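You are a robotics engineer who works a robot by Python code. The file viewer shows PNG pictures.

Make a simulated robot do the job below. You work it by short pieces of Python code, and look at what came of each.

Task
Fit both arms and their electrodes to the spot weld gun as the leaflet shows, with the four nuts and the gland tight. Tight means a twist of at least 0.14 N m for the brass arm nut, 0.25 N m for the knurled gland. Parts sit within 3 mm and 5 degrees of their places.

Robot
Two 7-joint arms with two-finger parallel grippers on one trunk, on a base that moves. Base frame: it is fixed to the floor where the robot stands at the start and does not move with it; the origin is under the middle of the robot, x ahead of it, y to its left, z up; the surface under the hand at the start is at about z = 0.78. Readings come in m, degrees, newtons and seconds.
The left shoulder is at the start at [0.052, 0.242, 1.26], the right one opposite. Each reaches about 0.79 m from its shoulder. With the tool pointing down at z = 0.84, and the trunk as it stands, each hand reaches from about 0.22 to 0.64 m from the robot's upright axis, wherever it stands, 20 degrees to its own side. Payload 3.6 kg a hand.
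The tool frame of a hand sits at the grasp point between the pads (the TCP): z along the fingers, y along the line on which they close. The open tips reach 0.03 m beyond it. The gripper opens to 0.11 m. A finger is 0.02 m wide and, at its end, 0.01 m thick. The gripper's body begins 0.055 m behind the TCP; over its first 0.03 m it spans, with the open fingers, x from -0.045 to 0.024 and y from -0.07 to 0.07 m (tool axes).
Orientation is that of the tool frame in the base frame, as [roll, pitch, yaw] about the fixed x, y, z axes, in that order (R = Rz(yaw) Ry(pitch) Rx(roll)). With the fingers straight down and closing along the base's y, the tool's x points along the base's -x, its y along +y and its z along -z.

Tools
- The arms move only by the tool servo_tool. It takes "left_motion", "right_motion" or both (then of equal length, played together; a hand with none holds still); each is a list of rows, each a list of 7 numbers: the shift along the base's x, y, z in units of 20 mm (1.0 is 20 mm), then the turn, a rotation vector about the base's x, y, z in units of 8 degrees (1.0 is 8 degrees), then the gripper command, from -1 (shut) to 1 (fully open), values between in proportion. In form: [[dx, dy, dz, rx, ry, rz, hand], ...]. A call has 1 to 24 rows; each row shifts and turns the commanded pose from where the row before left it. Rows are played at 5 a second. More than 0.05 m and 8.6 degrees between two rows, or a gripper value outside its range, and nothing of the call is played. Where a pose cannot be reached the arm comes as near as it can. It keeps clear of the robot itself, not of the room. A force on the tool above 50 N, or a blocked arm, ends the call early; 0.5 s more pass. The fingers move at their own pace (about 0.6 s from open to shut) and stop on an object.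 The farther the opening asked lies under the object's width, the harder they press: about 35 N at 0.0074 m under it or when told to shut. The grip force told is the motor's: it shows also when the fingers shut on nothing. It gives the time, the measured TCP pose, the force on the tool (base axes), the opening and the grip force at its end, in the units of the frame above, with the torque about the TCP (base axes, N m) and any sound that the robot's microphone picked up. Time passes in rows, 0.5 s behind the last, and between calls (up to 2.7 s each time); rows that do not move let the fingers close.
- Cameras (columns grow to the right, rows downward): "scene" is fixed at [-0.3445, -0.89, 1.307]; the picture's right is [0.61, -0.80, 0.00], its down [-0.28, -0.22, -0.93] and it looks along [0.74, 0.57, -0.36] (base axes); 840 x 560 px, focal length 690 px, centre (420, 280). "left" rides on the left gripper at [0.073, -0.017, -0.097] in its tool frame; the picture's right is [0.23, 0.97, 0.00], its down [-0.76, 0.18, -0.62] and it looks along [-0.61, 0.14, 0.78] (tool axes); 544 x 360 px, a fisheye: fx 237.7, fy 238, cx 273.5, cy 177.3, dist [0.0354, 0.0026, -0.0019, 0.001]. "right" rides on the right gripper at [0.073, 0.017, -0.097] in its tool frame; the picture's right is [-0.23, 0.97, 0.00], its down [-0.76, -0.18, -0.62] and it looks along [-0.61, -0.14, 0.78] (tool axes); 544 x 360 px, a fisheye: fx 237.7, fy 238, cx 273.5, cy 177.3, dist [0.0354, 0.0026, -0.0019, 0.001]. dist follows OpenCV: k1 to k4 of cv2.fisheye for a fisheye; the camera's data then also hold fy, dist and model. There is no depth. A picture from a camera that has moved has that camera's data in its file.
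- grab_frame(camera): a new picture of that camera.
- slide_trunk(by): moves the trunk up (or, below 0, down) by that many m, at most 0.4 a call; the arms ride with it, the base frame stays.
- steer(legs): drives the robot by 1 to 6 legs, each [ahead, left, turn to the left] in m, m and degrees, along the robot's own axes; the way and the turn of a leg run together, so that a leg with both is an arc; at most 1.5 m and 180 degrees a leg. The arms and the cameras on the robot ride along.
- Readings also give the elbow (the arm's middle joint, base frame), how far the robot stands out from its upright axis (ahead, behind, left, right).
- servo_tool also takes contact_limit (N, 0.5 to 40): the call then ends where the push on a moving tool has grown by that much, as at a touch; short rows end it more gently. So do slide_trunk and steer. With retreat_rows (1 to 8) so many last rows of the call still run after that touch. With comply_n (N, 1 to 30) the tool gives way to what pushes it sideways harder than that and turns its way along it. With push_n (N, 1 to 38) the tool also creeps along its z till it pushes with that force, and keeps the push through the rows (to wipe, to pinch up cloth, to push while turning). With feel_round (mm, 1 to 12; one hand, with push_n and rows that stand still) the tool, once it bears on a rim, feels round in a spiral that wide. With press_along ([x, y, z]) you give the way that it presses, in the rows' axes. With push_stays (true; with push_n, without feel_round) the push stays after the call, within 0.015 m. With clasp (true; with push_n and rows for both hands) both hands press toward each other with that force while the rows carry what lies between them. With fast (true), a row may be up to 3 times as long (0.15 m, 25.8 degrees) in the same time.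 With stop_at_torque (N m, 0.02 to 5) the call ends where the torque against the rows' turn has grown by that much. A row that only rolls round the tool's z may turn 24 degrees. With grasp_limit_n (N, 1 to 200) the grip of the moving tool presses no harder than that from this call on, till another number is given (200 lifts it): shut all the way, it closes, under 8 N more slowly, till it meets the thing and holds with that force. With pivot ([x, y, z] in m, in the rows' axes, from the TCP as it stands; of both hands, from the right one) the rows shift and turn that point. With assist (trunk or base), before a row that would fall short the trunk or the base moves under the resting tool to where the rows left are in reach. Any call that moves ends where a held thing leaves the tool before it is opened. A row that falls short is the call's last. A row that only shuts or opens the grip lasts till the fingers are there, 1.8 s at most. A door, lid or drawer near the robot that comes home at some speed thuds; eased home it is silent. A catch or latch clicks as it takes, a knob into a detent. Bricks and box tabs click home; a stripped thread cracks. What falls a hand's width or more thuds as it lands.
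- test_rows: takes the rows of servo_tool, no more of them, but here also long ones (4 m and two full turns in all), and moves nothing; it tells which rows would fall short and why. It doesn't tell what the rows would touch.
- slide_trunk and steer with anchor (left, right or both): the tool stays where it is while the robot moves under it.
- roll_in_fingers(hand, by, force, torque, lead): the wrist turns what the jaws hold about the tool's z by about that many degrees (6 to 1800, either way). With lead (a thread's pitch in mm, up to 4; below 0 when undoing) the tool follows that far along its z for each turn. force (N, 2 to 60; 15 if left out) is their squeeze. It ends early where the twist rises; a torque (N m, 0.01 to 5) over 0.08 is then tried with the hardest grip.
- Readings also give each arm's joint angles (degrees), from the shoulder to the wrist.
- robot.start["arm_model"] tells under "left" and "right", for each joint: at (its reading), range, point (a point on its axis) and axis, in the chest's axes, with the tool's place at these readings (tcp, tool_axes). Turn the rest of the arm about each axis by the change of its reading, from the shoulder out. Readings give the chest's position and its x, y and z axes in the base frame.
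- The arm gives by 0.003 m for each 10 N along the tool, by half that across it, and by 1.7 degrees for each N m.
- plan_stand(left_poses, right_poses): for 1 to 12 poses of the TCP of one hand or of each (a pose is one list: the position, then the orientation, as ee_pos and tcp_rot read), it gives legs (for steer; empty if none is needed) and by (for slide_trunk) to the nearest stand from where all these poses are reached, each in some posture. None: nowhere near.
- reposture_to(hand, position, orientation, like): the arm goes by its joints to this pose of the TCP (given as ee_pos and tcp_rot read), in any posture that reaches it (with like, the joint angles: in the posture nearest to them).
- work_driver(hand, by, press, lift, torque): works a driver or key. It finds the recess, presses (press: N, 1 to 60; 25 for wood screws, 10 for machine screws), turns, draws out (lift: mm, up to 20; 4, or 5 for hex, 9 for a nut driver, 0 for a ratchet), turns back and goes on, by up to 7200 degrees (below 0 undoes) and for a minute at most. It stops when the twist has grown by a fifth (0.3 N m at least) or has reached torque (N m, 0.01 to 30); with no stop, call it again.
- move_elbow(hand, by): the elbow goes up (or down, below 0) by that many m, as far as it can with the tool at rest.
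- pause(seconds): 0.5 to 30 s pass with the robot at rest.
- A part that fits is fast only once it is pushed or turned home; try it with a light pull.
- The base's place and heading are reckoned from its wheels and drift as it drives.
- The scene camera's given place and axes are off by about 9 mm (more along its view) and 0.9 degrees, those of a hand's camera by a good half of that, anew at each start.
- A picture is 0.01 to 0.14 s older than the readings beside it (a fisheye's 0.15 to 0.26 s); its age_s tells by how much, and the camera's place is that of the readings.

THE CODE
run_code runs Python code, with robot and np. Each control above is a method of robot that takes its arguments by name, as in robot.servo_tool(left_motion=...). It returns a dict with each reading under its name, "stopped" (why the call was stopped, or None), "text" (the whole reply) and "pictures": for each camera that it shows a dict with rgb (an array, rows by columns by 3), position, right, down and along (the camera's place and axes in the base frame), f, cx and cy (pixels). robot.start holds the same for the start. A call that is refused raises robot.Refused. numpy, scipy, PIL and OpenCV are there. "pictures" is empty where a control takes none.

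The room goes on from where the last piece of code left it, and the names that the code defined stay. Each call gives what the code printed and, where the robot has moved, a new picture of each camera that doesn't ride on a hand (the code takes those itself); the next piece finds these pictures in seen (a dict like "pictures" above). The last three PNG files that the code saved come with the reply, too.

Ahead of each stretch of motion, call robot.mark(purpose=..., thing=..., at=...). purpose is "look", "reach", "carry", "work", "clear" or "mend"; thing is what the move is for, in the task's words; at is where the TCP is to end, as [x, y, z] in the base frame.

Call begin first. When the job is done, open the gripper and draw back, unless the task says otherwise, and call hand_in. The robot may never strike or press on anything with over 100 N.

Request:
begin()

```text
The code runs in /workdir/runs/start0.
time_s: 0.0
left_ee_pos: [0.4097, -0.0446, 1.2558]
left_tcp_rot: [179.9, 0.0, -179.9]
left_force: [0.0, -0.2, 0.5]
left_wrist_torque: [0.0, 0.02, 0.0]
left_grip_width: 0.1098
left_gripper_force: 0.1
left_joint angles: [128.4, 3.0, -97.6, 81.2, -91.7, 109.7, -139.4]
left_elbow: [0.3166, 0.2249, 1.4319]
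right_ee_pos: [0.3151, -0.446, 1.2226]
right_tcp_rot: [-180.0, 0.0, 180.0]
right_force: [-0.6, -0.3, -0.5]
right_wrist_torque: [0.02, 0.01, -0.03]
right_grip_width: 0.1099
right_gripper_force: 0.0
right_joint angles: [17.4, 134.8, -14.9, 116.5, 156.4, -87.5, 34.9]
right_elbow: [0.0339, -0.47, 1.4778]
trunk travel left (down, up): [-0.375, 0.388]
robot x, y, heading: [-0.0003, -0.0013, 0.2]
stands out: [0.468, 0.27, 0.302, 0.539]
chest position: [0.0325, -0.0012, 1.2611]
chest axes: [[0.996, 0.0, -0.089], [0.0, 1.0, 0.0002], [0.089, -0.0002, 0.996]]
at 0 s; pictures: scene
```

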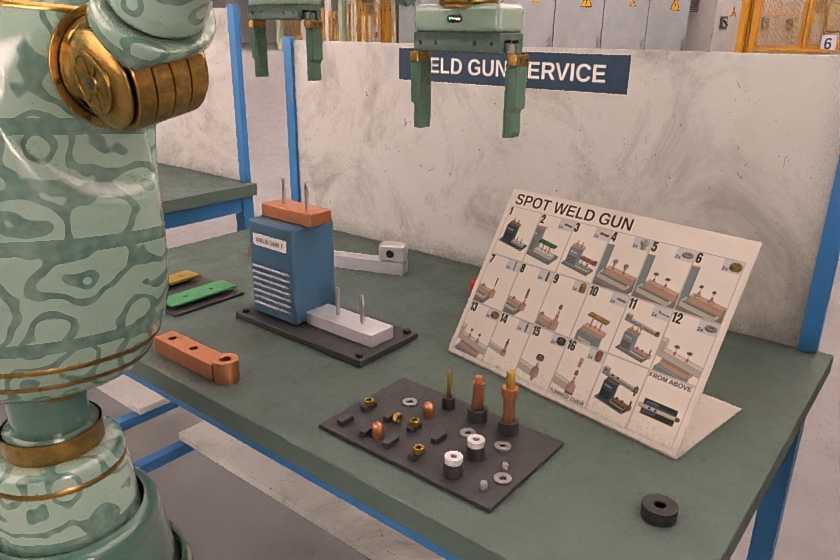

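```python
from PIL import Image
import cv2, json
print(robot.start.keys())
print(robot.start['arm_model'])
for c in ['scene','left','right']:
    r=robot.grab_frame(camera=c)
    p=r['pictures'][c]
    print(c,{k:v for k,v in p.items() if k!='rgb'})
    im=Image.fromarray(p['rgb'])
    if c=='scene':
        im=im.crop((430,170,780,470)).resize((1400,1200),Image.LANCZOS)
    else:
        im=im.resize((1088,720),Image.LANCZOS)
    im.save(f'{c}.png')
```

```text
dict_keys(['stopped', 'text', 'time_s', 'left_ee_pos', 'left_tcp_rot', 'left_force', 'left_wrist_torque', 'left_grip_width', 'left_gripper_force', 'left_joint angles', 'left_elbow', 'right_ee_pos', 'right_tcp_rot', 'right_force', 'right_wrist_torque', 'right_grip_width', 'right_gripper_force', 'right_joint angles', 'right_elbow', 'trunk travel left (down, up)', 'robot x, y, heading', 'stands out', 'chest position', 'chest axes', 'pictures', 'arm_model'])
{'left': {'at': [128.42, 3.02, -97.6, 81.16, -91.73, 109.74, -139.38], 'range': [[-66.0, 170.0], [-23.0, 147.0], [-147.0, 147.0], [2.0, 144.0], [-164.0, 164.0], [-164.0, 164.0], [-172.0, 172.0]], 'point': [[0.0195, 0.1739, 0.0002], [0.0195, 0.242, 0.0002], [0.0927, 0.2469, 0.0583], [0.2671, 0.2296, 0.1918], [0.3114, 0.1462, 0.2123], [0.3588, -0.0438, 0.2173], [0.3637, -0.0438, 0.1625]], 'axis': [[0.0, -1.0, 0.0002], [-0.6217, 0.0002, 0.7833], [-0.7822, -0.0528, -0.6208], [0.6108, 0.132, -0.7807], [-0.2419, 0.97, -0.0253], [0.5156, 0.6585, 0.5481], [-0.0893, 0.0004, 0.996]], 'slides': [False, False, False, False, False, False, False], 'tcp': [0.3758, -0.0439, 0.0281], 'tool_axes': [[-0.996, -0.0019, -0.0893], [-0.0018, 1.0, -0.0006], [0.0893, -0.0004, -0.996]]}, 'right': {'at': [17.42, 134.79, -14.89, 116.53, 156.43, -87.49, 34.92], 'range': [[-66.0, 170.0], [-23.0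, 147.0], [-147.0, 147.0], [2.0, 144.0], [-164.0, 164.0], [-164.0, 164.0], [-172.0, 172.0]], 'point': [[0.0195, -0.1734, 0.0003], [0.0195, -0.2414, 0.0003], [-0.0003, -0.3079, 0.0632], [-0.0179, -0.4681, 0.2134], [0.0785, -0.4747, 0.2143], [0.2681, -0.4443, 0.1758], [0.2731, -0.4444, 0.121]], 'axis': [[0.0, -1.0, 0.0002], [-0.954, 0.0, -0.2998], [-0.2112, -0.7096, 0.6722], [0.0394, 0.681, 0.7312], [0.9681, 0.1551, -0.1967], [0.5386, -0.7107, -0.4525], [0.0902, -0.0012, -0.9959]], 'slides': [False, False, False, False, False, False, False], 'tcp': [0.2852, -0.4445, -0.0134], 'tool_axes': [[-0.9959, 0.0002, -0.0902], [0.0003, 1.0, -0.0012], [0.0902, -0.0012, -0.9959]]}}
scene {'position': array([-0.3445, -0.89  ,  1.307 ]), 'right': array([ 0.6059, -0.7956,  0.    ]), 'down': array([-0.2828, -0.2154, -0.9347]), 'along': array([ 0.7436,  0.5663, -0.3555]), 'f': 690.5, 'cx': 420.0, 'cy': 280.0, 'age_s': 0.1}
left {'position': array([ 0.3352, -0.0618,  1.3527]), 'right': array([-2.289e-01,  9.734e-01,  2.000e-04]), 'down': array([0.7609, 0.1787, 0.6237]), 'along': array([ 0.6072,  0.1429, -0.7816]), 'f': 237.7, 'cx': 273.5, 'cy': 177.3, 'fy': 238.0, 'dist': array([ 0.0354,  0.0026, -0.0019,  0.001 ]), 'model': 'fisheye', 'age_s': 0.191}
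right {'position': array([ 0.2411, -0.4281,  1.3179]), 'right': array([2.261e-01, 9.741e-01, 8.000e-04]), 'down': array([ 0.7605, -0.177 ,  0.6248]), 'along': array([ 0.6087, -0.1406, -0.7808]), 'f': 237.7, 'cx': 273.5, 'cy': 177.3, 'fy': 238.0, 'dist': array([ 0.0354,  0.0026, -0.0019,  0.001 ]), 'model': 'fisheye', 'age_s': 0.195}
at 0 s; pictures: scene.png, left.png, right.png
```

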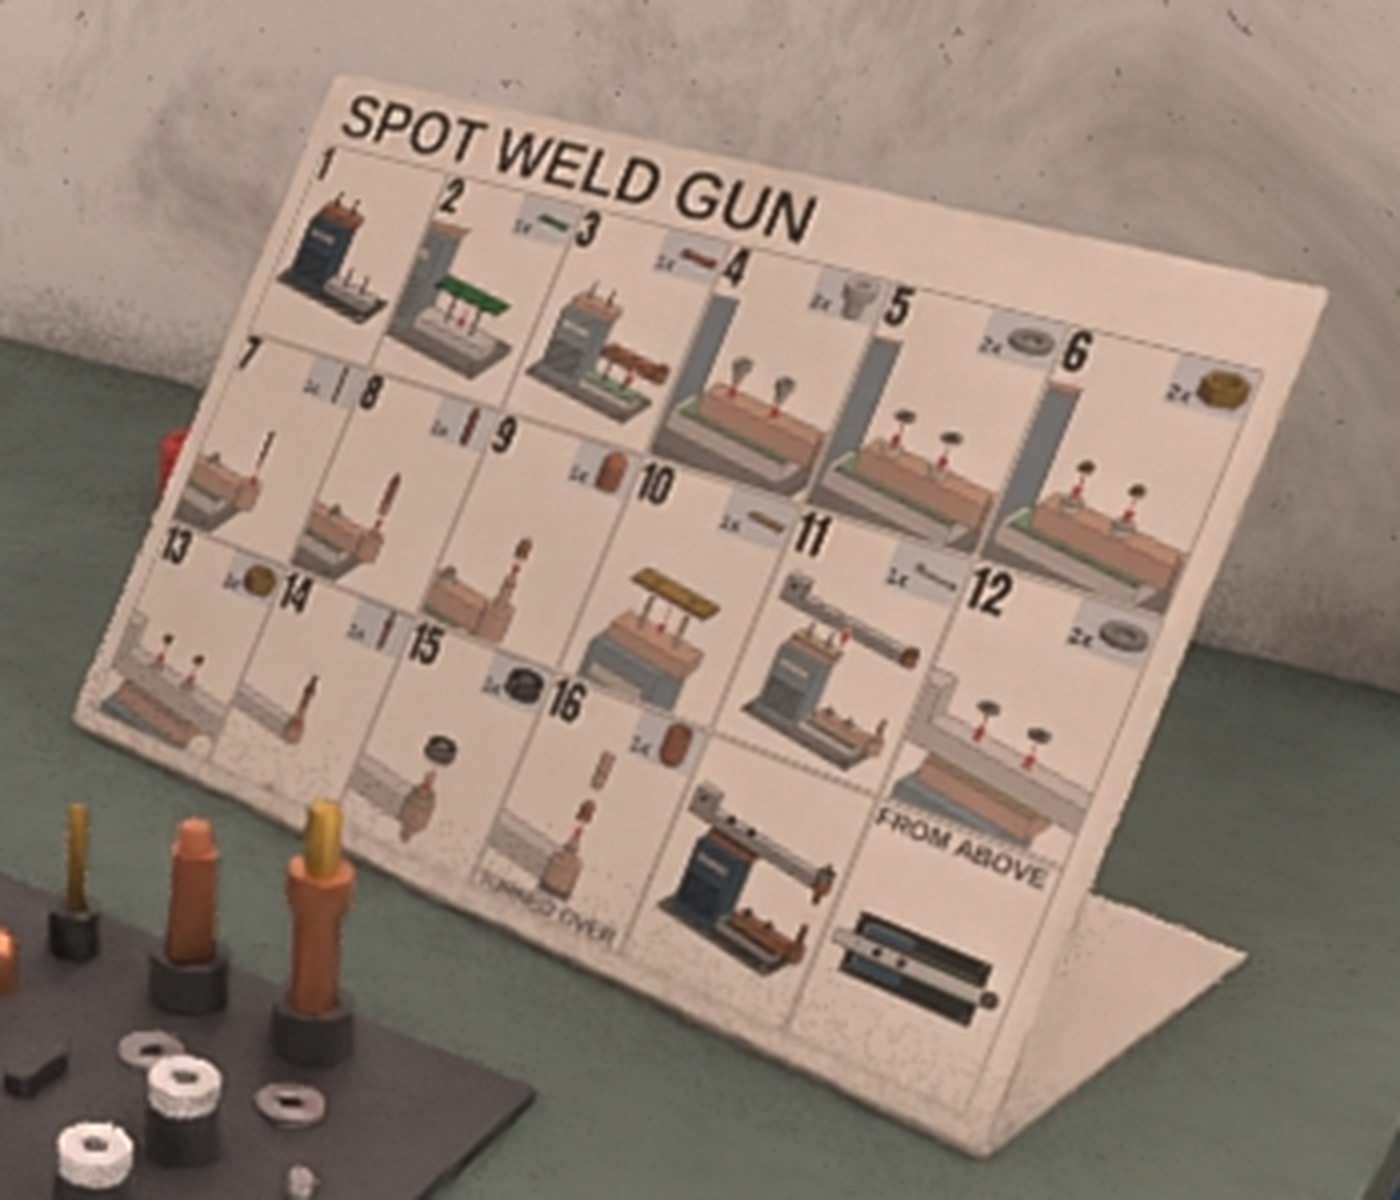

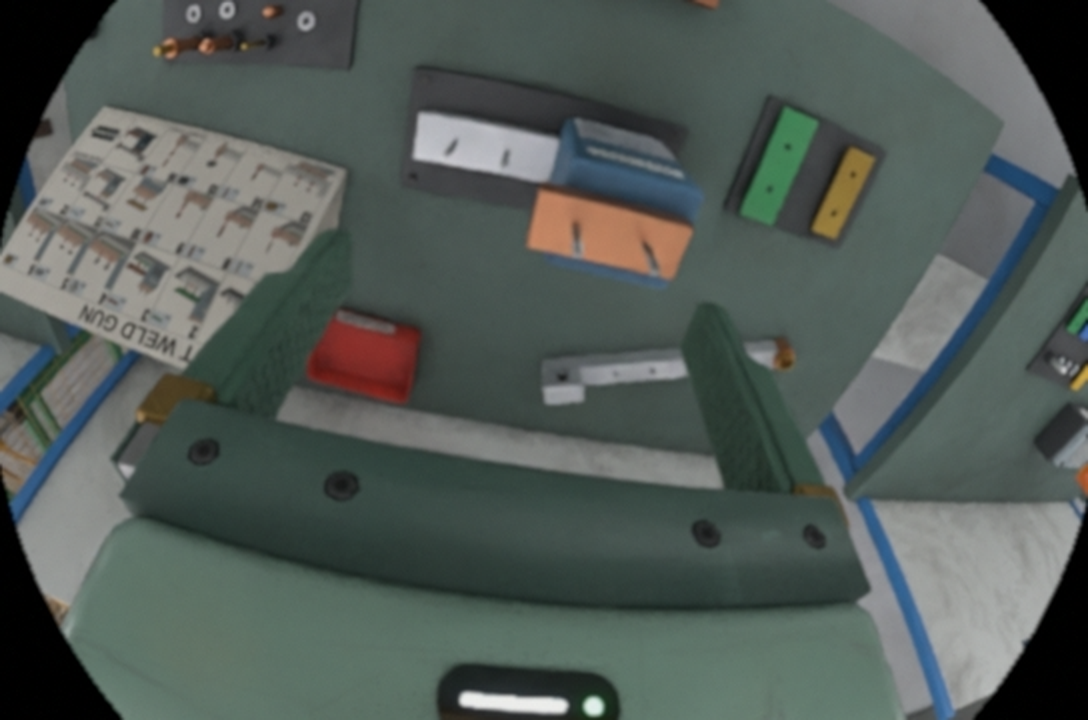

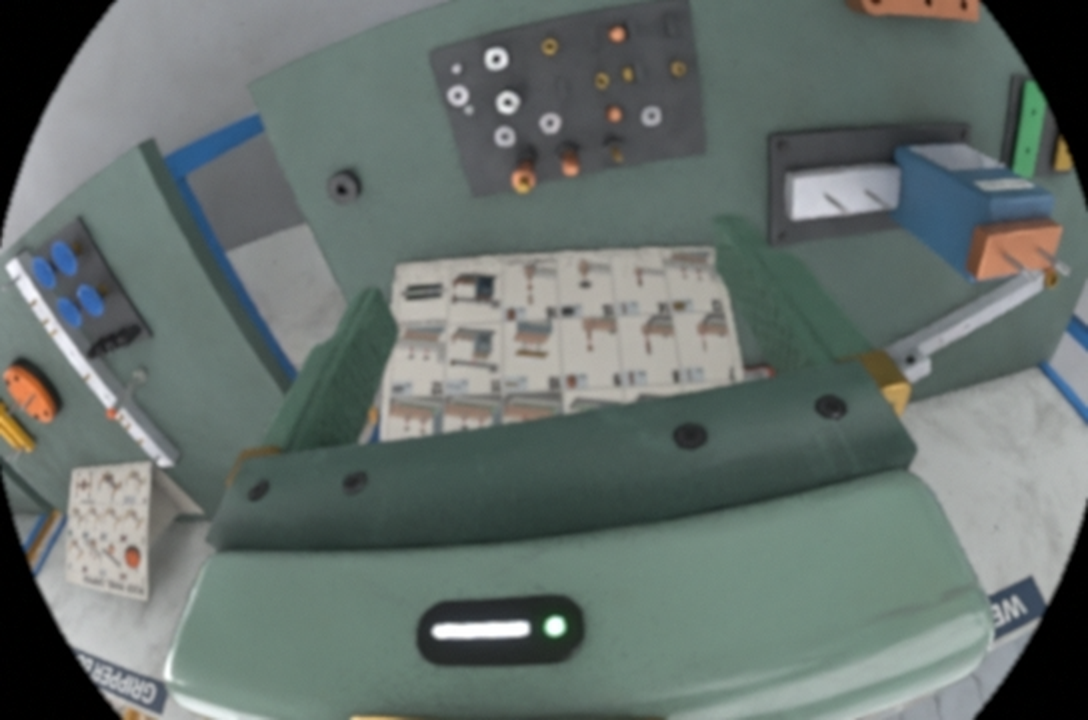

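```python
from scipy.spatial.transform import Rotation as Rot
frames=[robot.grab_frame(camera='scene')['pictures']['scene'] for i in range(8)]
S0=frames[0]
avg=np.mean([f['rgb'].astype(float) for f in frames],0)
print(np.abs(frames[0]['rgb'].astype(float)-frames[1]['rgb']).mean())
S0avg=avg.astype(np.uint8)
L0=robot.grab_frame(camera='left')['pictures']['left']
R0=robot.grab_frame(camera='right')['pictures']['right']
src=np.float32([[514,189],[762,242],[677,459],[448,351]])
dst=np.float32([[0,0],[1800,0],[1800,1300],[0,1300]])
H=cv2.getPerspectiveTransform(src,dst)
w=cv2.warpPerspective(S0avg,H,(1800,1300),flags=cv2.INTER_LANCZOS4)
Image.fromarray(w).save('leaf.png')
Image.fromarray(S0avg).crop((310,355,580,520)).resize((1620,990),Image.LANCZOS).save('tray.png')
Image.fromarray(S0avg).crop((140,165,430,395)).resize((1450,1150),Image.LANCZOS).save('gun.png')
```

```text
1.1822696995464852
at 0 s; pictures: leaf.png, tray.png, gun.png
```

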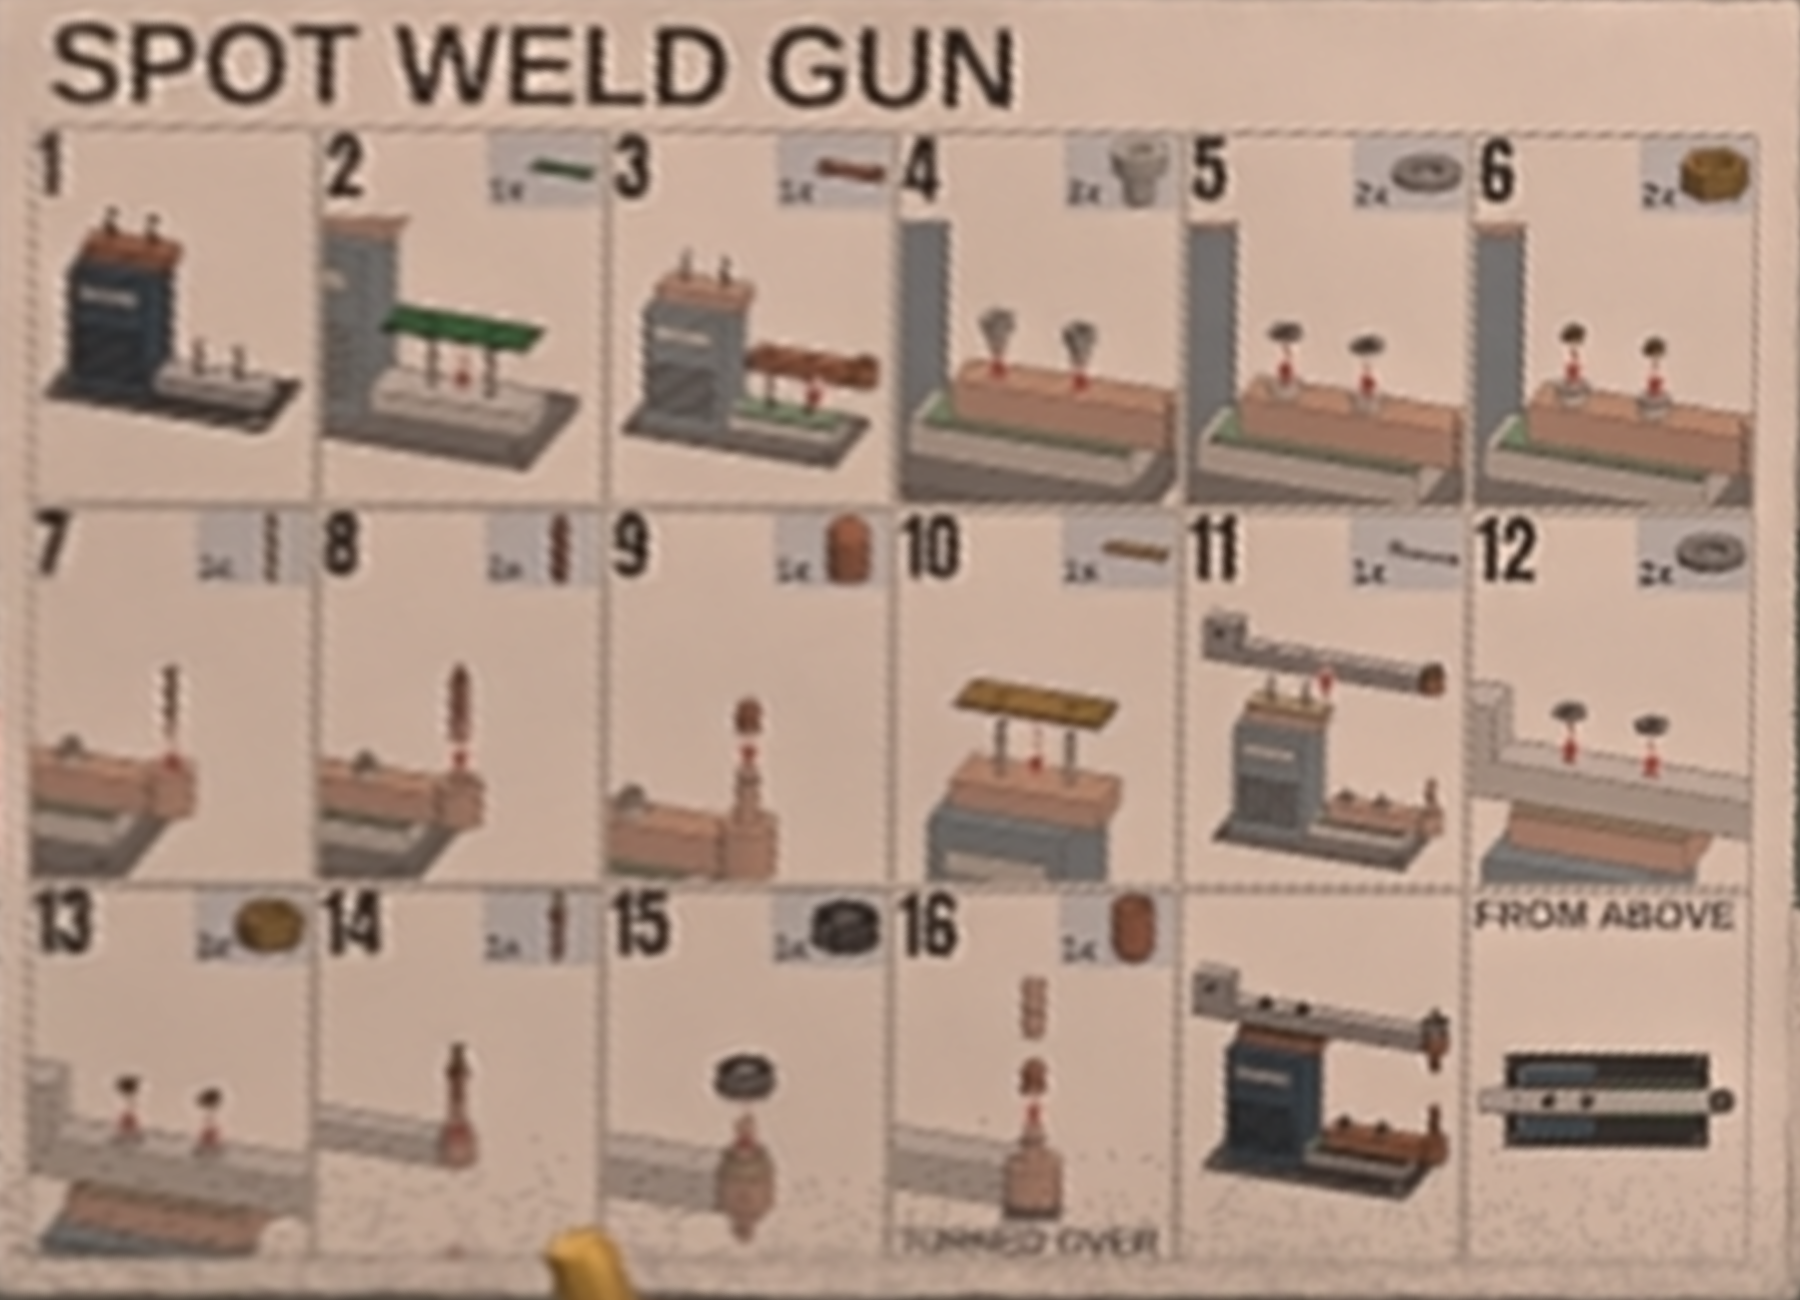

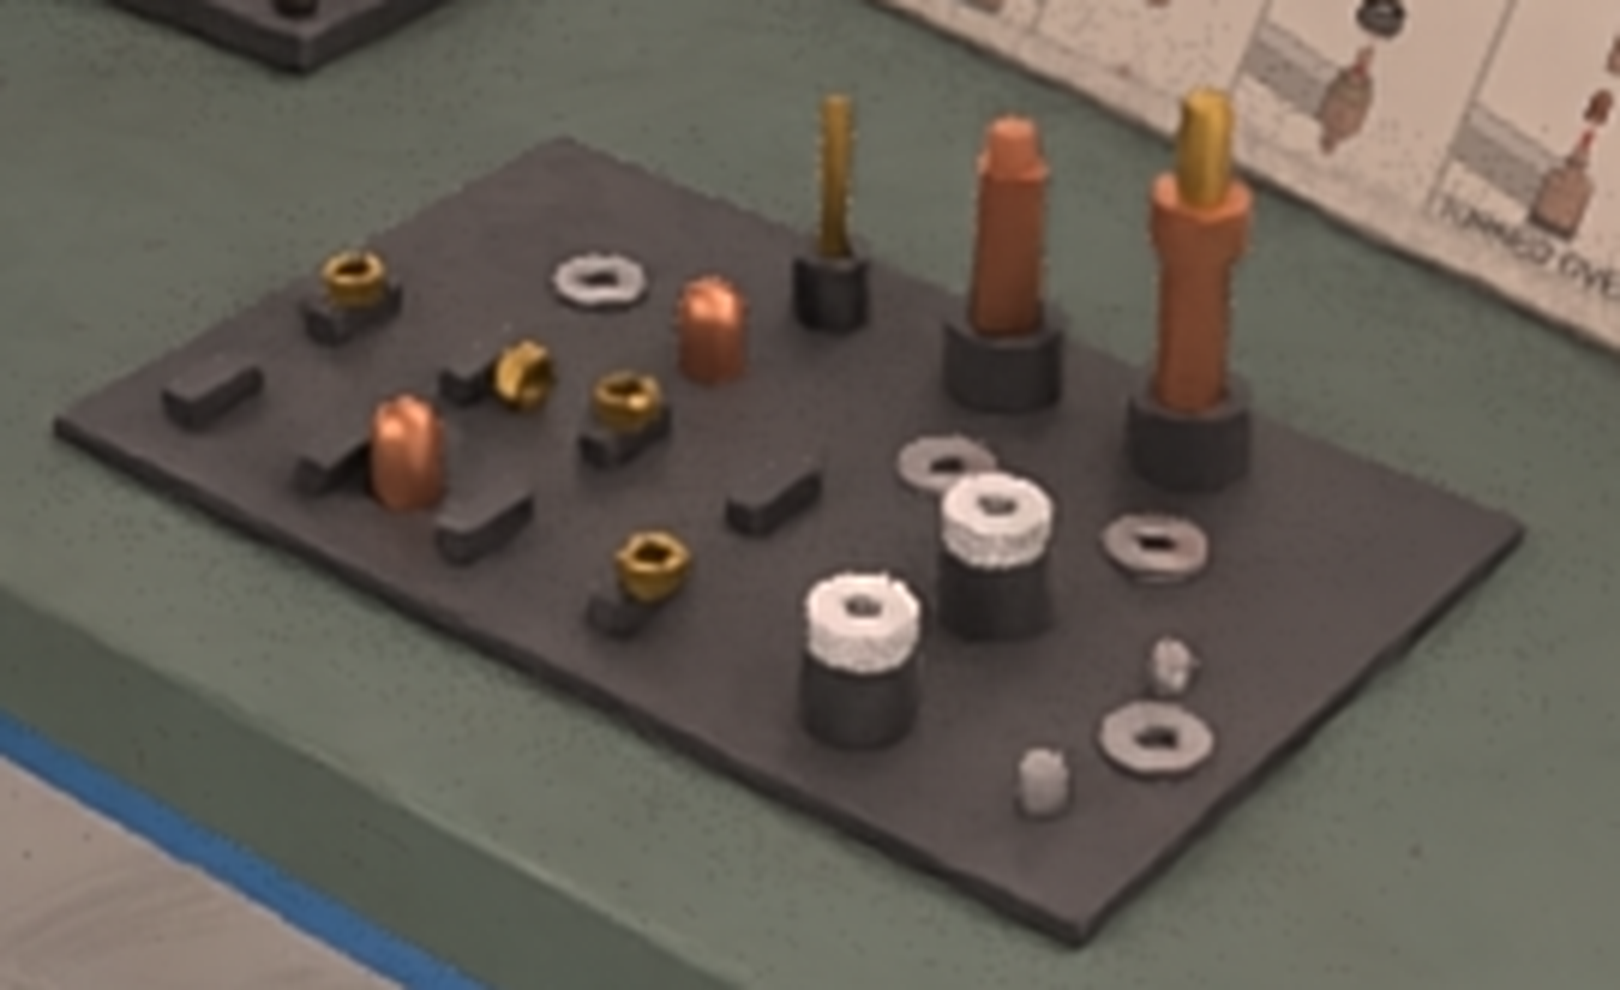

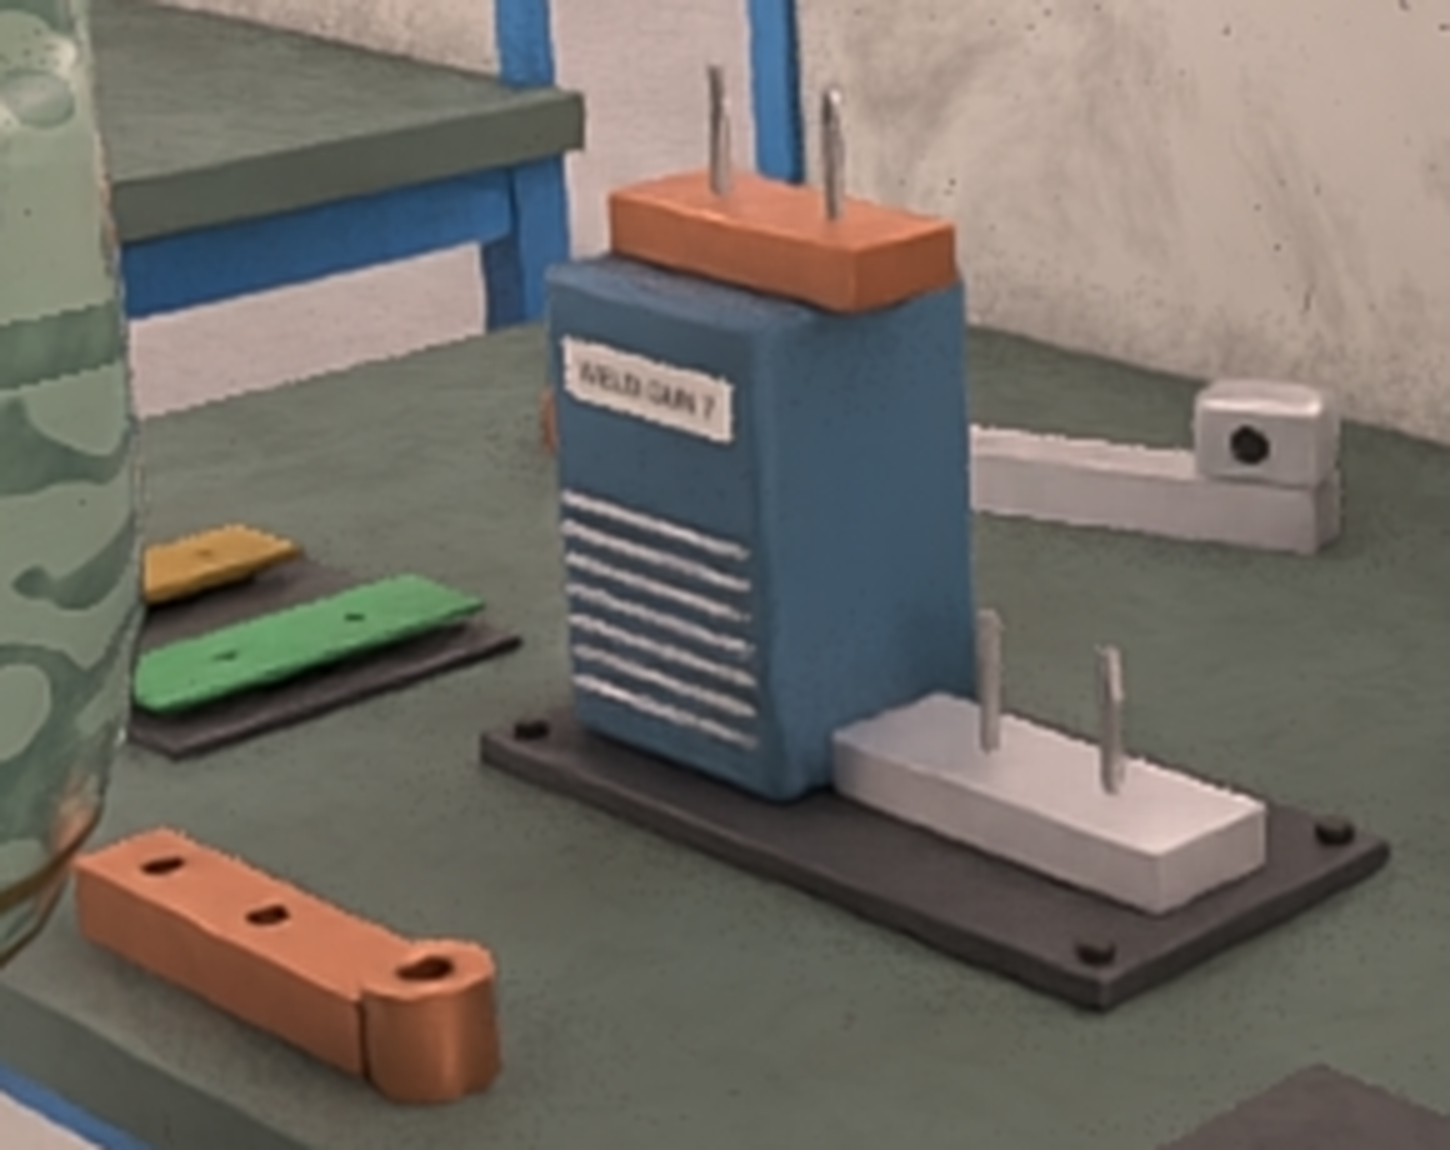

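```python
def camR(p): return np.stack([p['right'],p['down'],p['along']],1)
def project(p,X):
    X=np.asarray(X,float); sh=X.shape[:-1]; X=X.reshape(-1,3)
    Y=(X-p['position'])@camR(p)
    if p.get('model')=='fisheye':
        r=np.hypot(Y[:,0],Y[:,1]); th=np.arctan2(r,Y[:,2]); k=p['dist']
        td=th*(1+k[0]*th**2+k[1]*th**4+k[2]*th**6+k[3]*th**8)
        s=td/np.maximum(r,1e-12)
        uv=np.stack([p['f']*Y[:,0]*s+p['cx'],p['fy']*Y[:,1]*s+p['cy']],1)
    else:
        uv=np.stack([p['f']*Y[:,0]/Y[:,2]+p['cx'],p['f']*Y[:,1]/Y[:,2]+p['cy']],1)
    return uv.reshape(sh+(2,))
def ray(p,uv):
    uv=np.asarray(uv,float); sh=uv.shape[:-1]; uv=uv.reshape(-1,2)
    if p.get('model')=='fisheye':
        x=(uv[:,0]-p['cx'])/p['f']; y=(uv[:,1]-p['cy'])/p['fy']; td=np.hypot(x,y); th=td.copy(); k=p['dist']
        for i in range(12):
            g=th*(1+k[0]*th**2+k[1]*th**4+k[2]*th**6+k[3]*th**8)-td
            dg=1+3*k[0]*th**2+5*k[1]*th**4+7*k[2]*th**6+9*k[3]*th**8
            th-=g/dg
        s=np.sin(th)/np.maximum(td,1e-12)
        d=np.stack([x*s,y*s,np.cos(th)],1)
    else:
        d=np.stack([(uv[:,0]-p['cx'])/p['f'],(uv[:,1]-p['cy'])/p['f'],np.ones(len(uv))],1)
        d/=np.linalg.norm(d,axis=1,keepdims=True)
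    return (d@camR(p).T).reshape(sh+(3,))
def onz(p,uv,z):
    d=ray(p,uv); t=(z-p['position'][2])/d[...,2]
    return p['position']+d*t[...,None]
def triang(obs):
    A=np.zeros((3,3));b=np.zeros(3)
    for p,uv in obs:
        d=ray(p,uv); M=np.eye(3)-np.outer(d,d); w=1/ (p['f']/ 237.7)**-2
        A+=M; b+=M@p['position']
    X=np.linalg.solve(A,b)
    return X,[np.round(project(p,X)-np.array(uv),2) for p,uv in obs]
from PIL import ImageDraw
def ortho(p,x0,x1,y0,y1,z,res=0.0005,grid=0.02,rgb=None,name=None):
    # image: up = +x, left = +y
    xs=np.arange(x1,x0,-res); ys=np.arange(y1,y0,-res)
    X=np.stack(list(np.meshgrid(xs,ys,indexing='ij'))+[np.full((len(xs),len(ys)),z)],-1)
    uv=project(p,X).astype(np.float32)
    im=cv2.remap(p['rgb'] if rgb is None else rgb,uv[...,0],uv[...,1],cv2.INTER_CUBIC)
    im=Image.fromarray(im); d=ImageDraw.Draw(im)
    if grid:
        for x in np.arange(np.ceil(x0/grid)*grid,x1,grid):
            v=(x1-x)/res; d.line([(0,v),(12,v)],fill=(255,255,0)); d.text((14,v-5),f'{x:.3f}',fill=(255,255,0))
            for y in np.arange(np.ceil(y0/grid)*grid,y1,grid):
                u=(y1-y)/res; d.line([(u-2,v),(u+2,v)],fill=(0,255,255)); d.line([(u,v-2),(u,v+2)],fill=(0,255,255))
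        for y in np.arange(np.ceil(y0/grid)*grid,y1,grid):
            u=(y1-y)/res; d.line([(u,0),(u,12)],fill=(255,255,0)); d.text((u-15,14),f'{y:.3f}',fill=(255,255,0))
    if name: im.save(name)
    return im
ortho(L0,0.15,0.9,-0.7,0.5,0.78,res=0.0008,grid=0.05,name='oL.png')
ortho(R0,0.15,0.9,-0.8,0.4,0.78,res=0.0008,grid=0.05,name='oR.png')
ortho(S0,0.15,0.9,-0.8,0.4,0.78,res=0.0008,grid=0.05,name='oS.png',rgb=S0avg)
```

```text
at 0 s; pictures: oL.png, oR.png, oS.png
```

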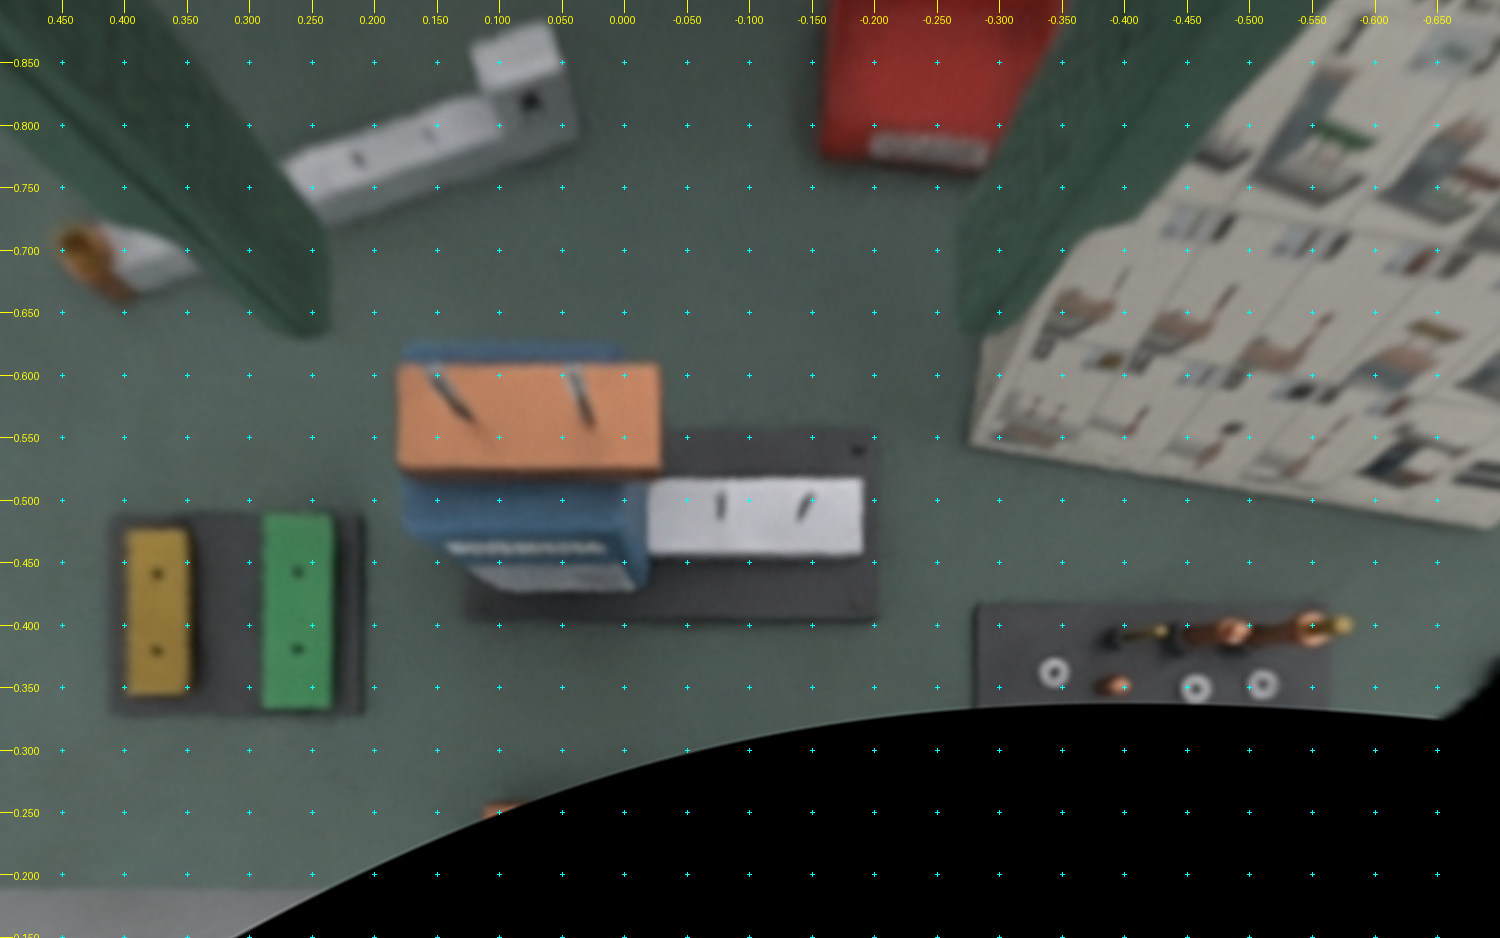

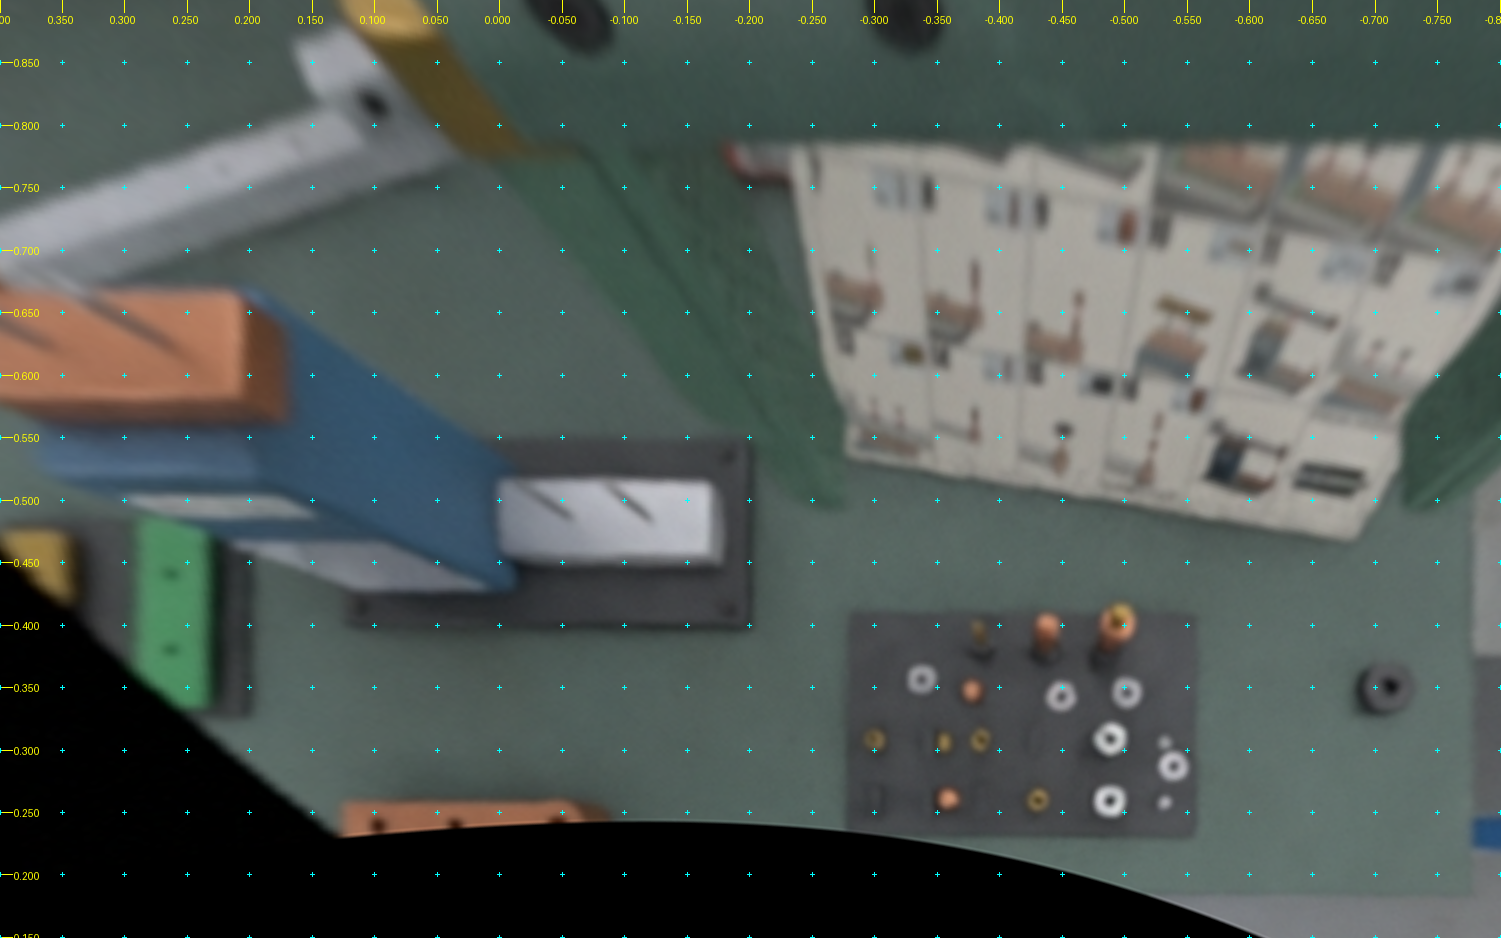

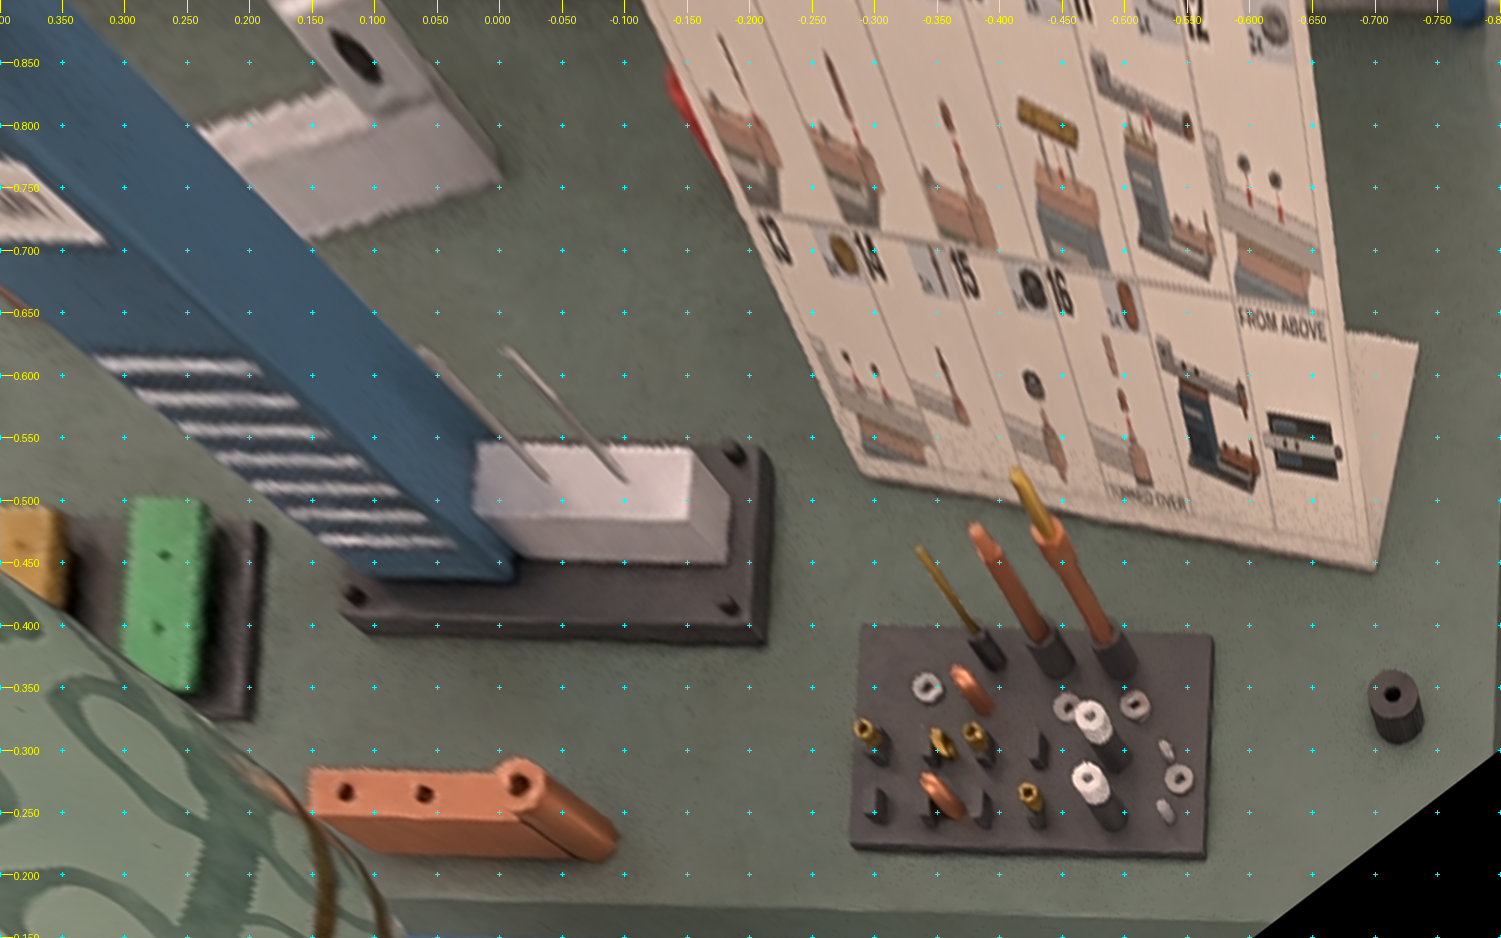

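```python
def crop(p,u0,v0,u1,v1,s=8,name=None,rgb=None,tick=10,marks=None,gain=1.0):
    a=p['rgb'] if rgb is None else rgb
    M=np.float32([[s,0,-s*u0],[0,s,-s*v0]])  # pixel centre u -> (u-u0)*s
    w=cv2.warpAffine(a,M,(int((u1-u0)*s),int((v1-v0)*s)),flags=cv2.INTER_CUBIC)
    if gain!=1: w=np.clip(255*(w/255.)**(1/gain),0,255).astype(np.uint8)
    im=Image.fromarray(w); d=ImageDraw.Draw(im)
    for u in range(int(np.ceil(u0/tick))*tick,int(u1),tick):
        d.line([((u-u0)*s,0),((u-u0)*s,8)],fill=(255,255,0)); d.text(((u-u0)*s-8,10),str(u),fill=(255,255,0))
    for v in range(int(np.ceil(v0/tick))*tick,int(v1),tick):
        d.line([(0,(v-v0)*s),(8,(v-v0)*s)],fill=(255,255,0)); d.text((10,(v-v0)*s-5),str(v),fill=(255,255,0))
    if marks is not None:
        for m in marks:
            x,y=(m[0]-u0)*s,(m[1]-v0)*s
            d.line([(x-5,y),(x+5,y)],fill=(255,0,255)); d.line([(x,y-5),(x,y+5)],fill=(255,0,255))
    if name: im.save(name)
    return im
crop(L0,190,20,450,160,6,'a.png',gain=1.3)
crop(R0,370,40,544,160,8,'b.png',gain=1.3)
crop(S0,230,0,560,150,5,'c.png',rgb=S0avg)
```

```text
at 0 s; pictures: a.png, b.png, c.png
```

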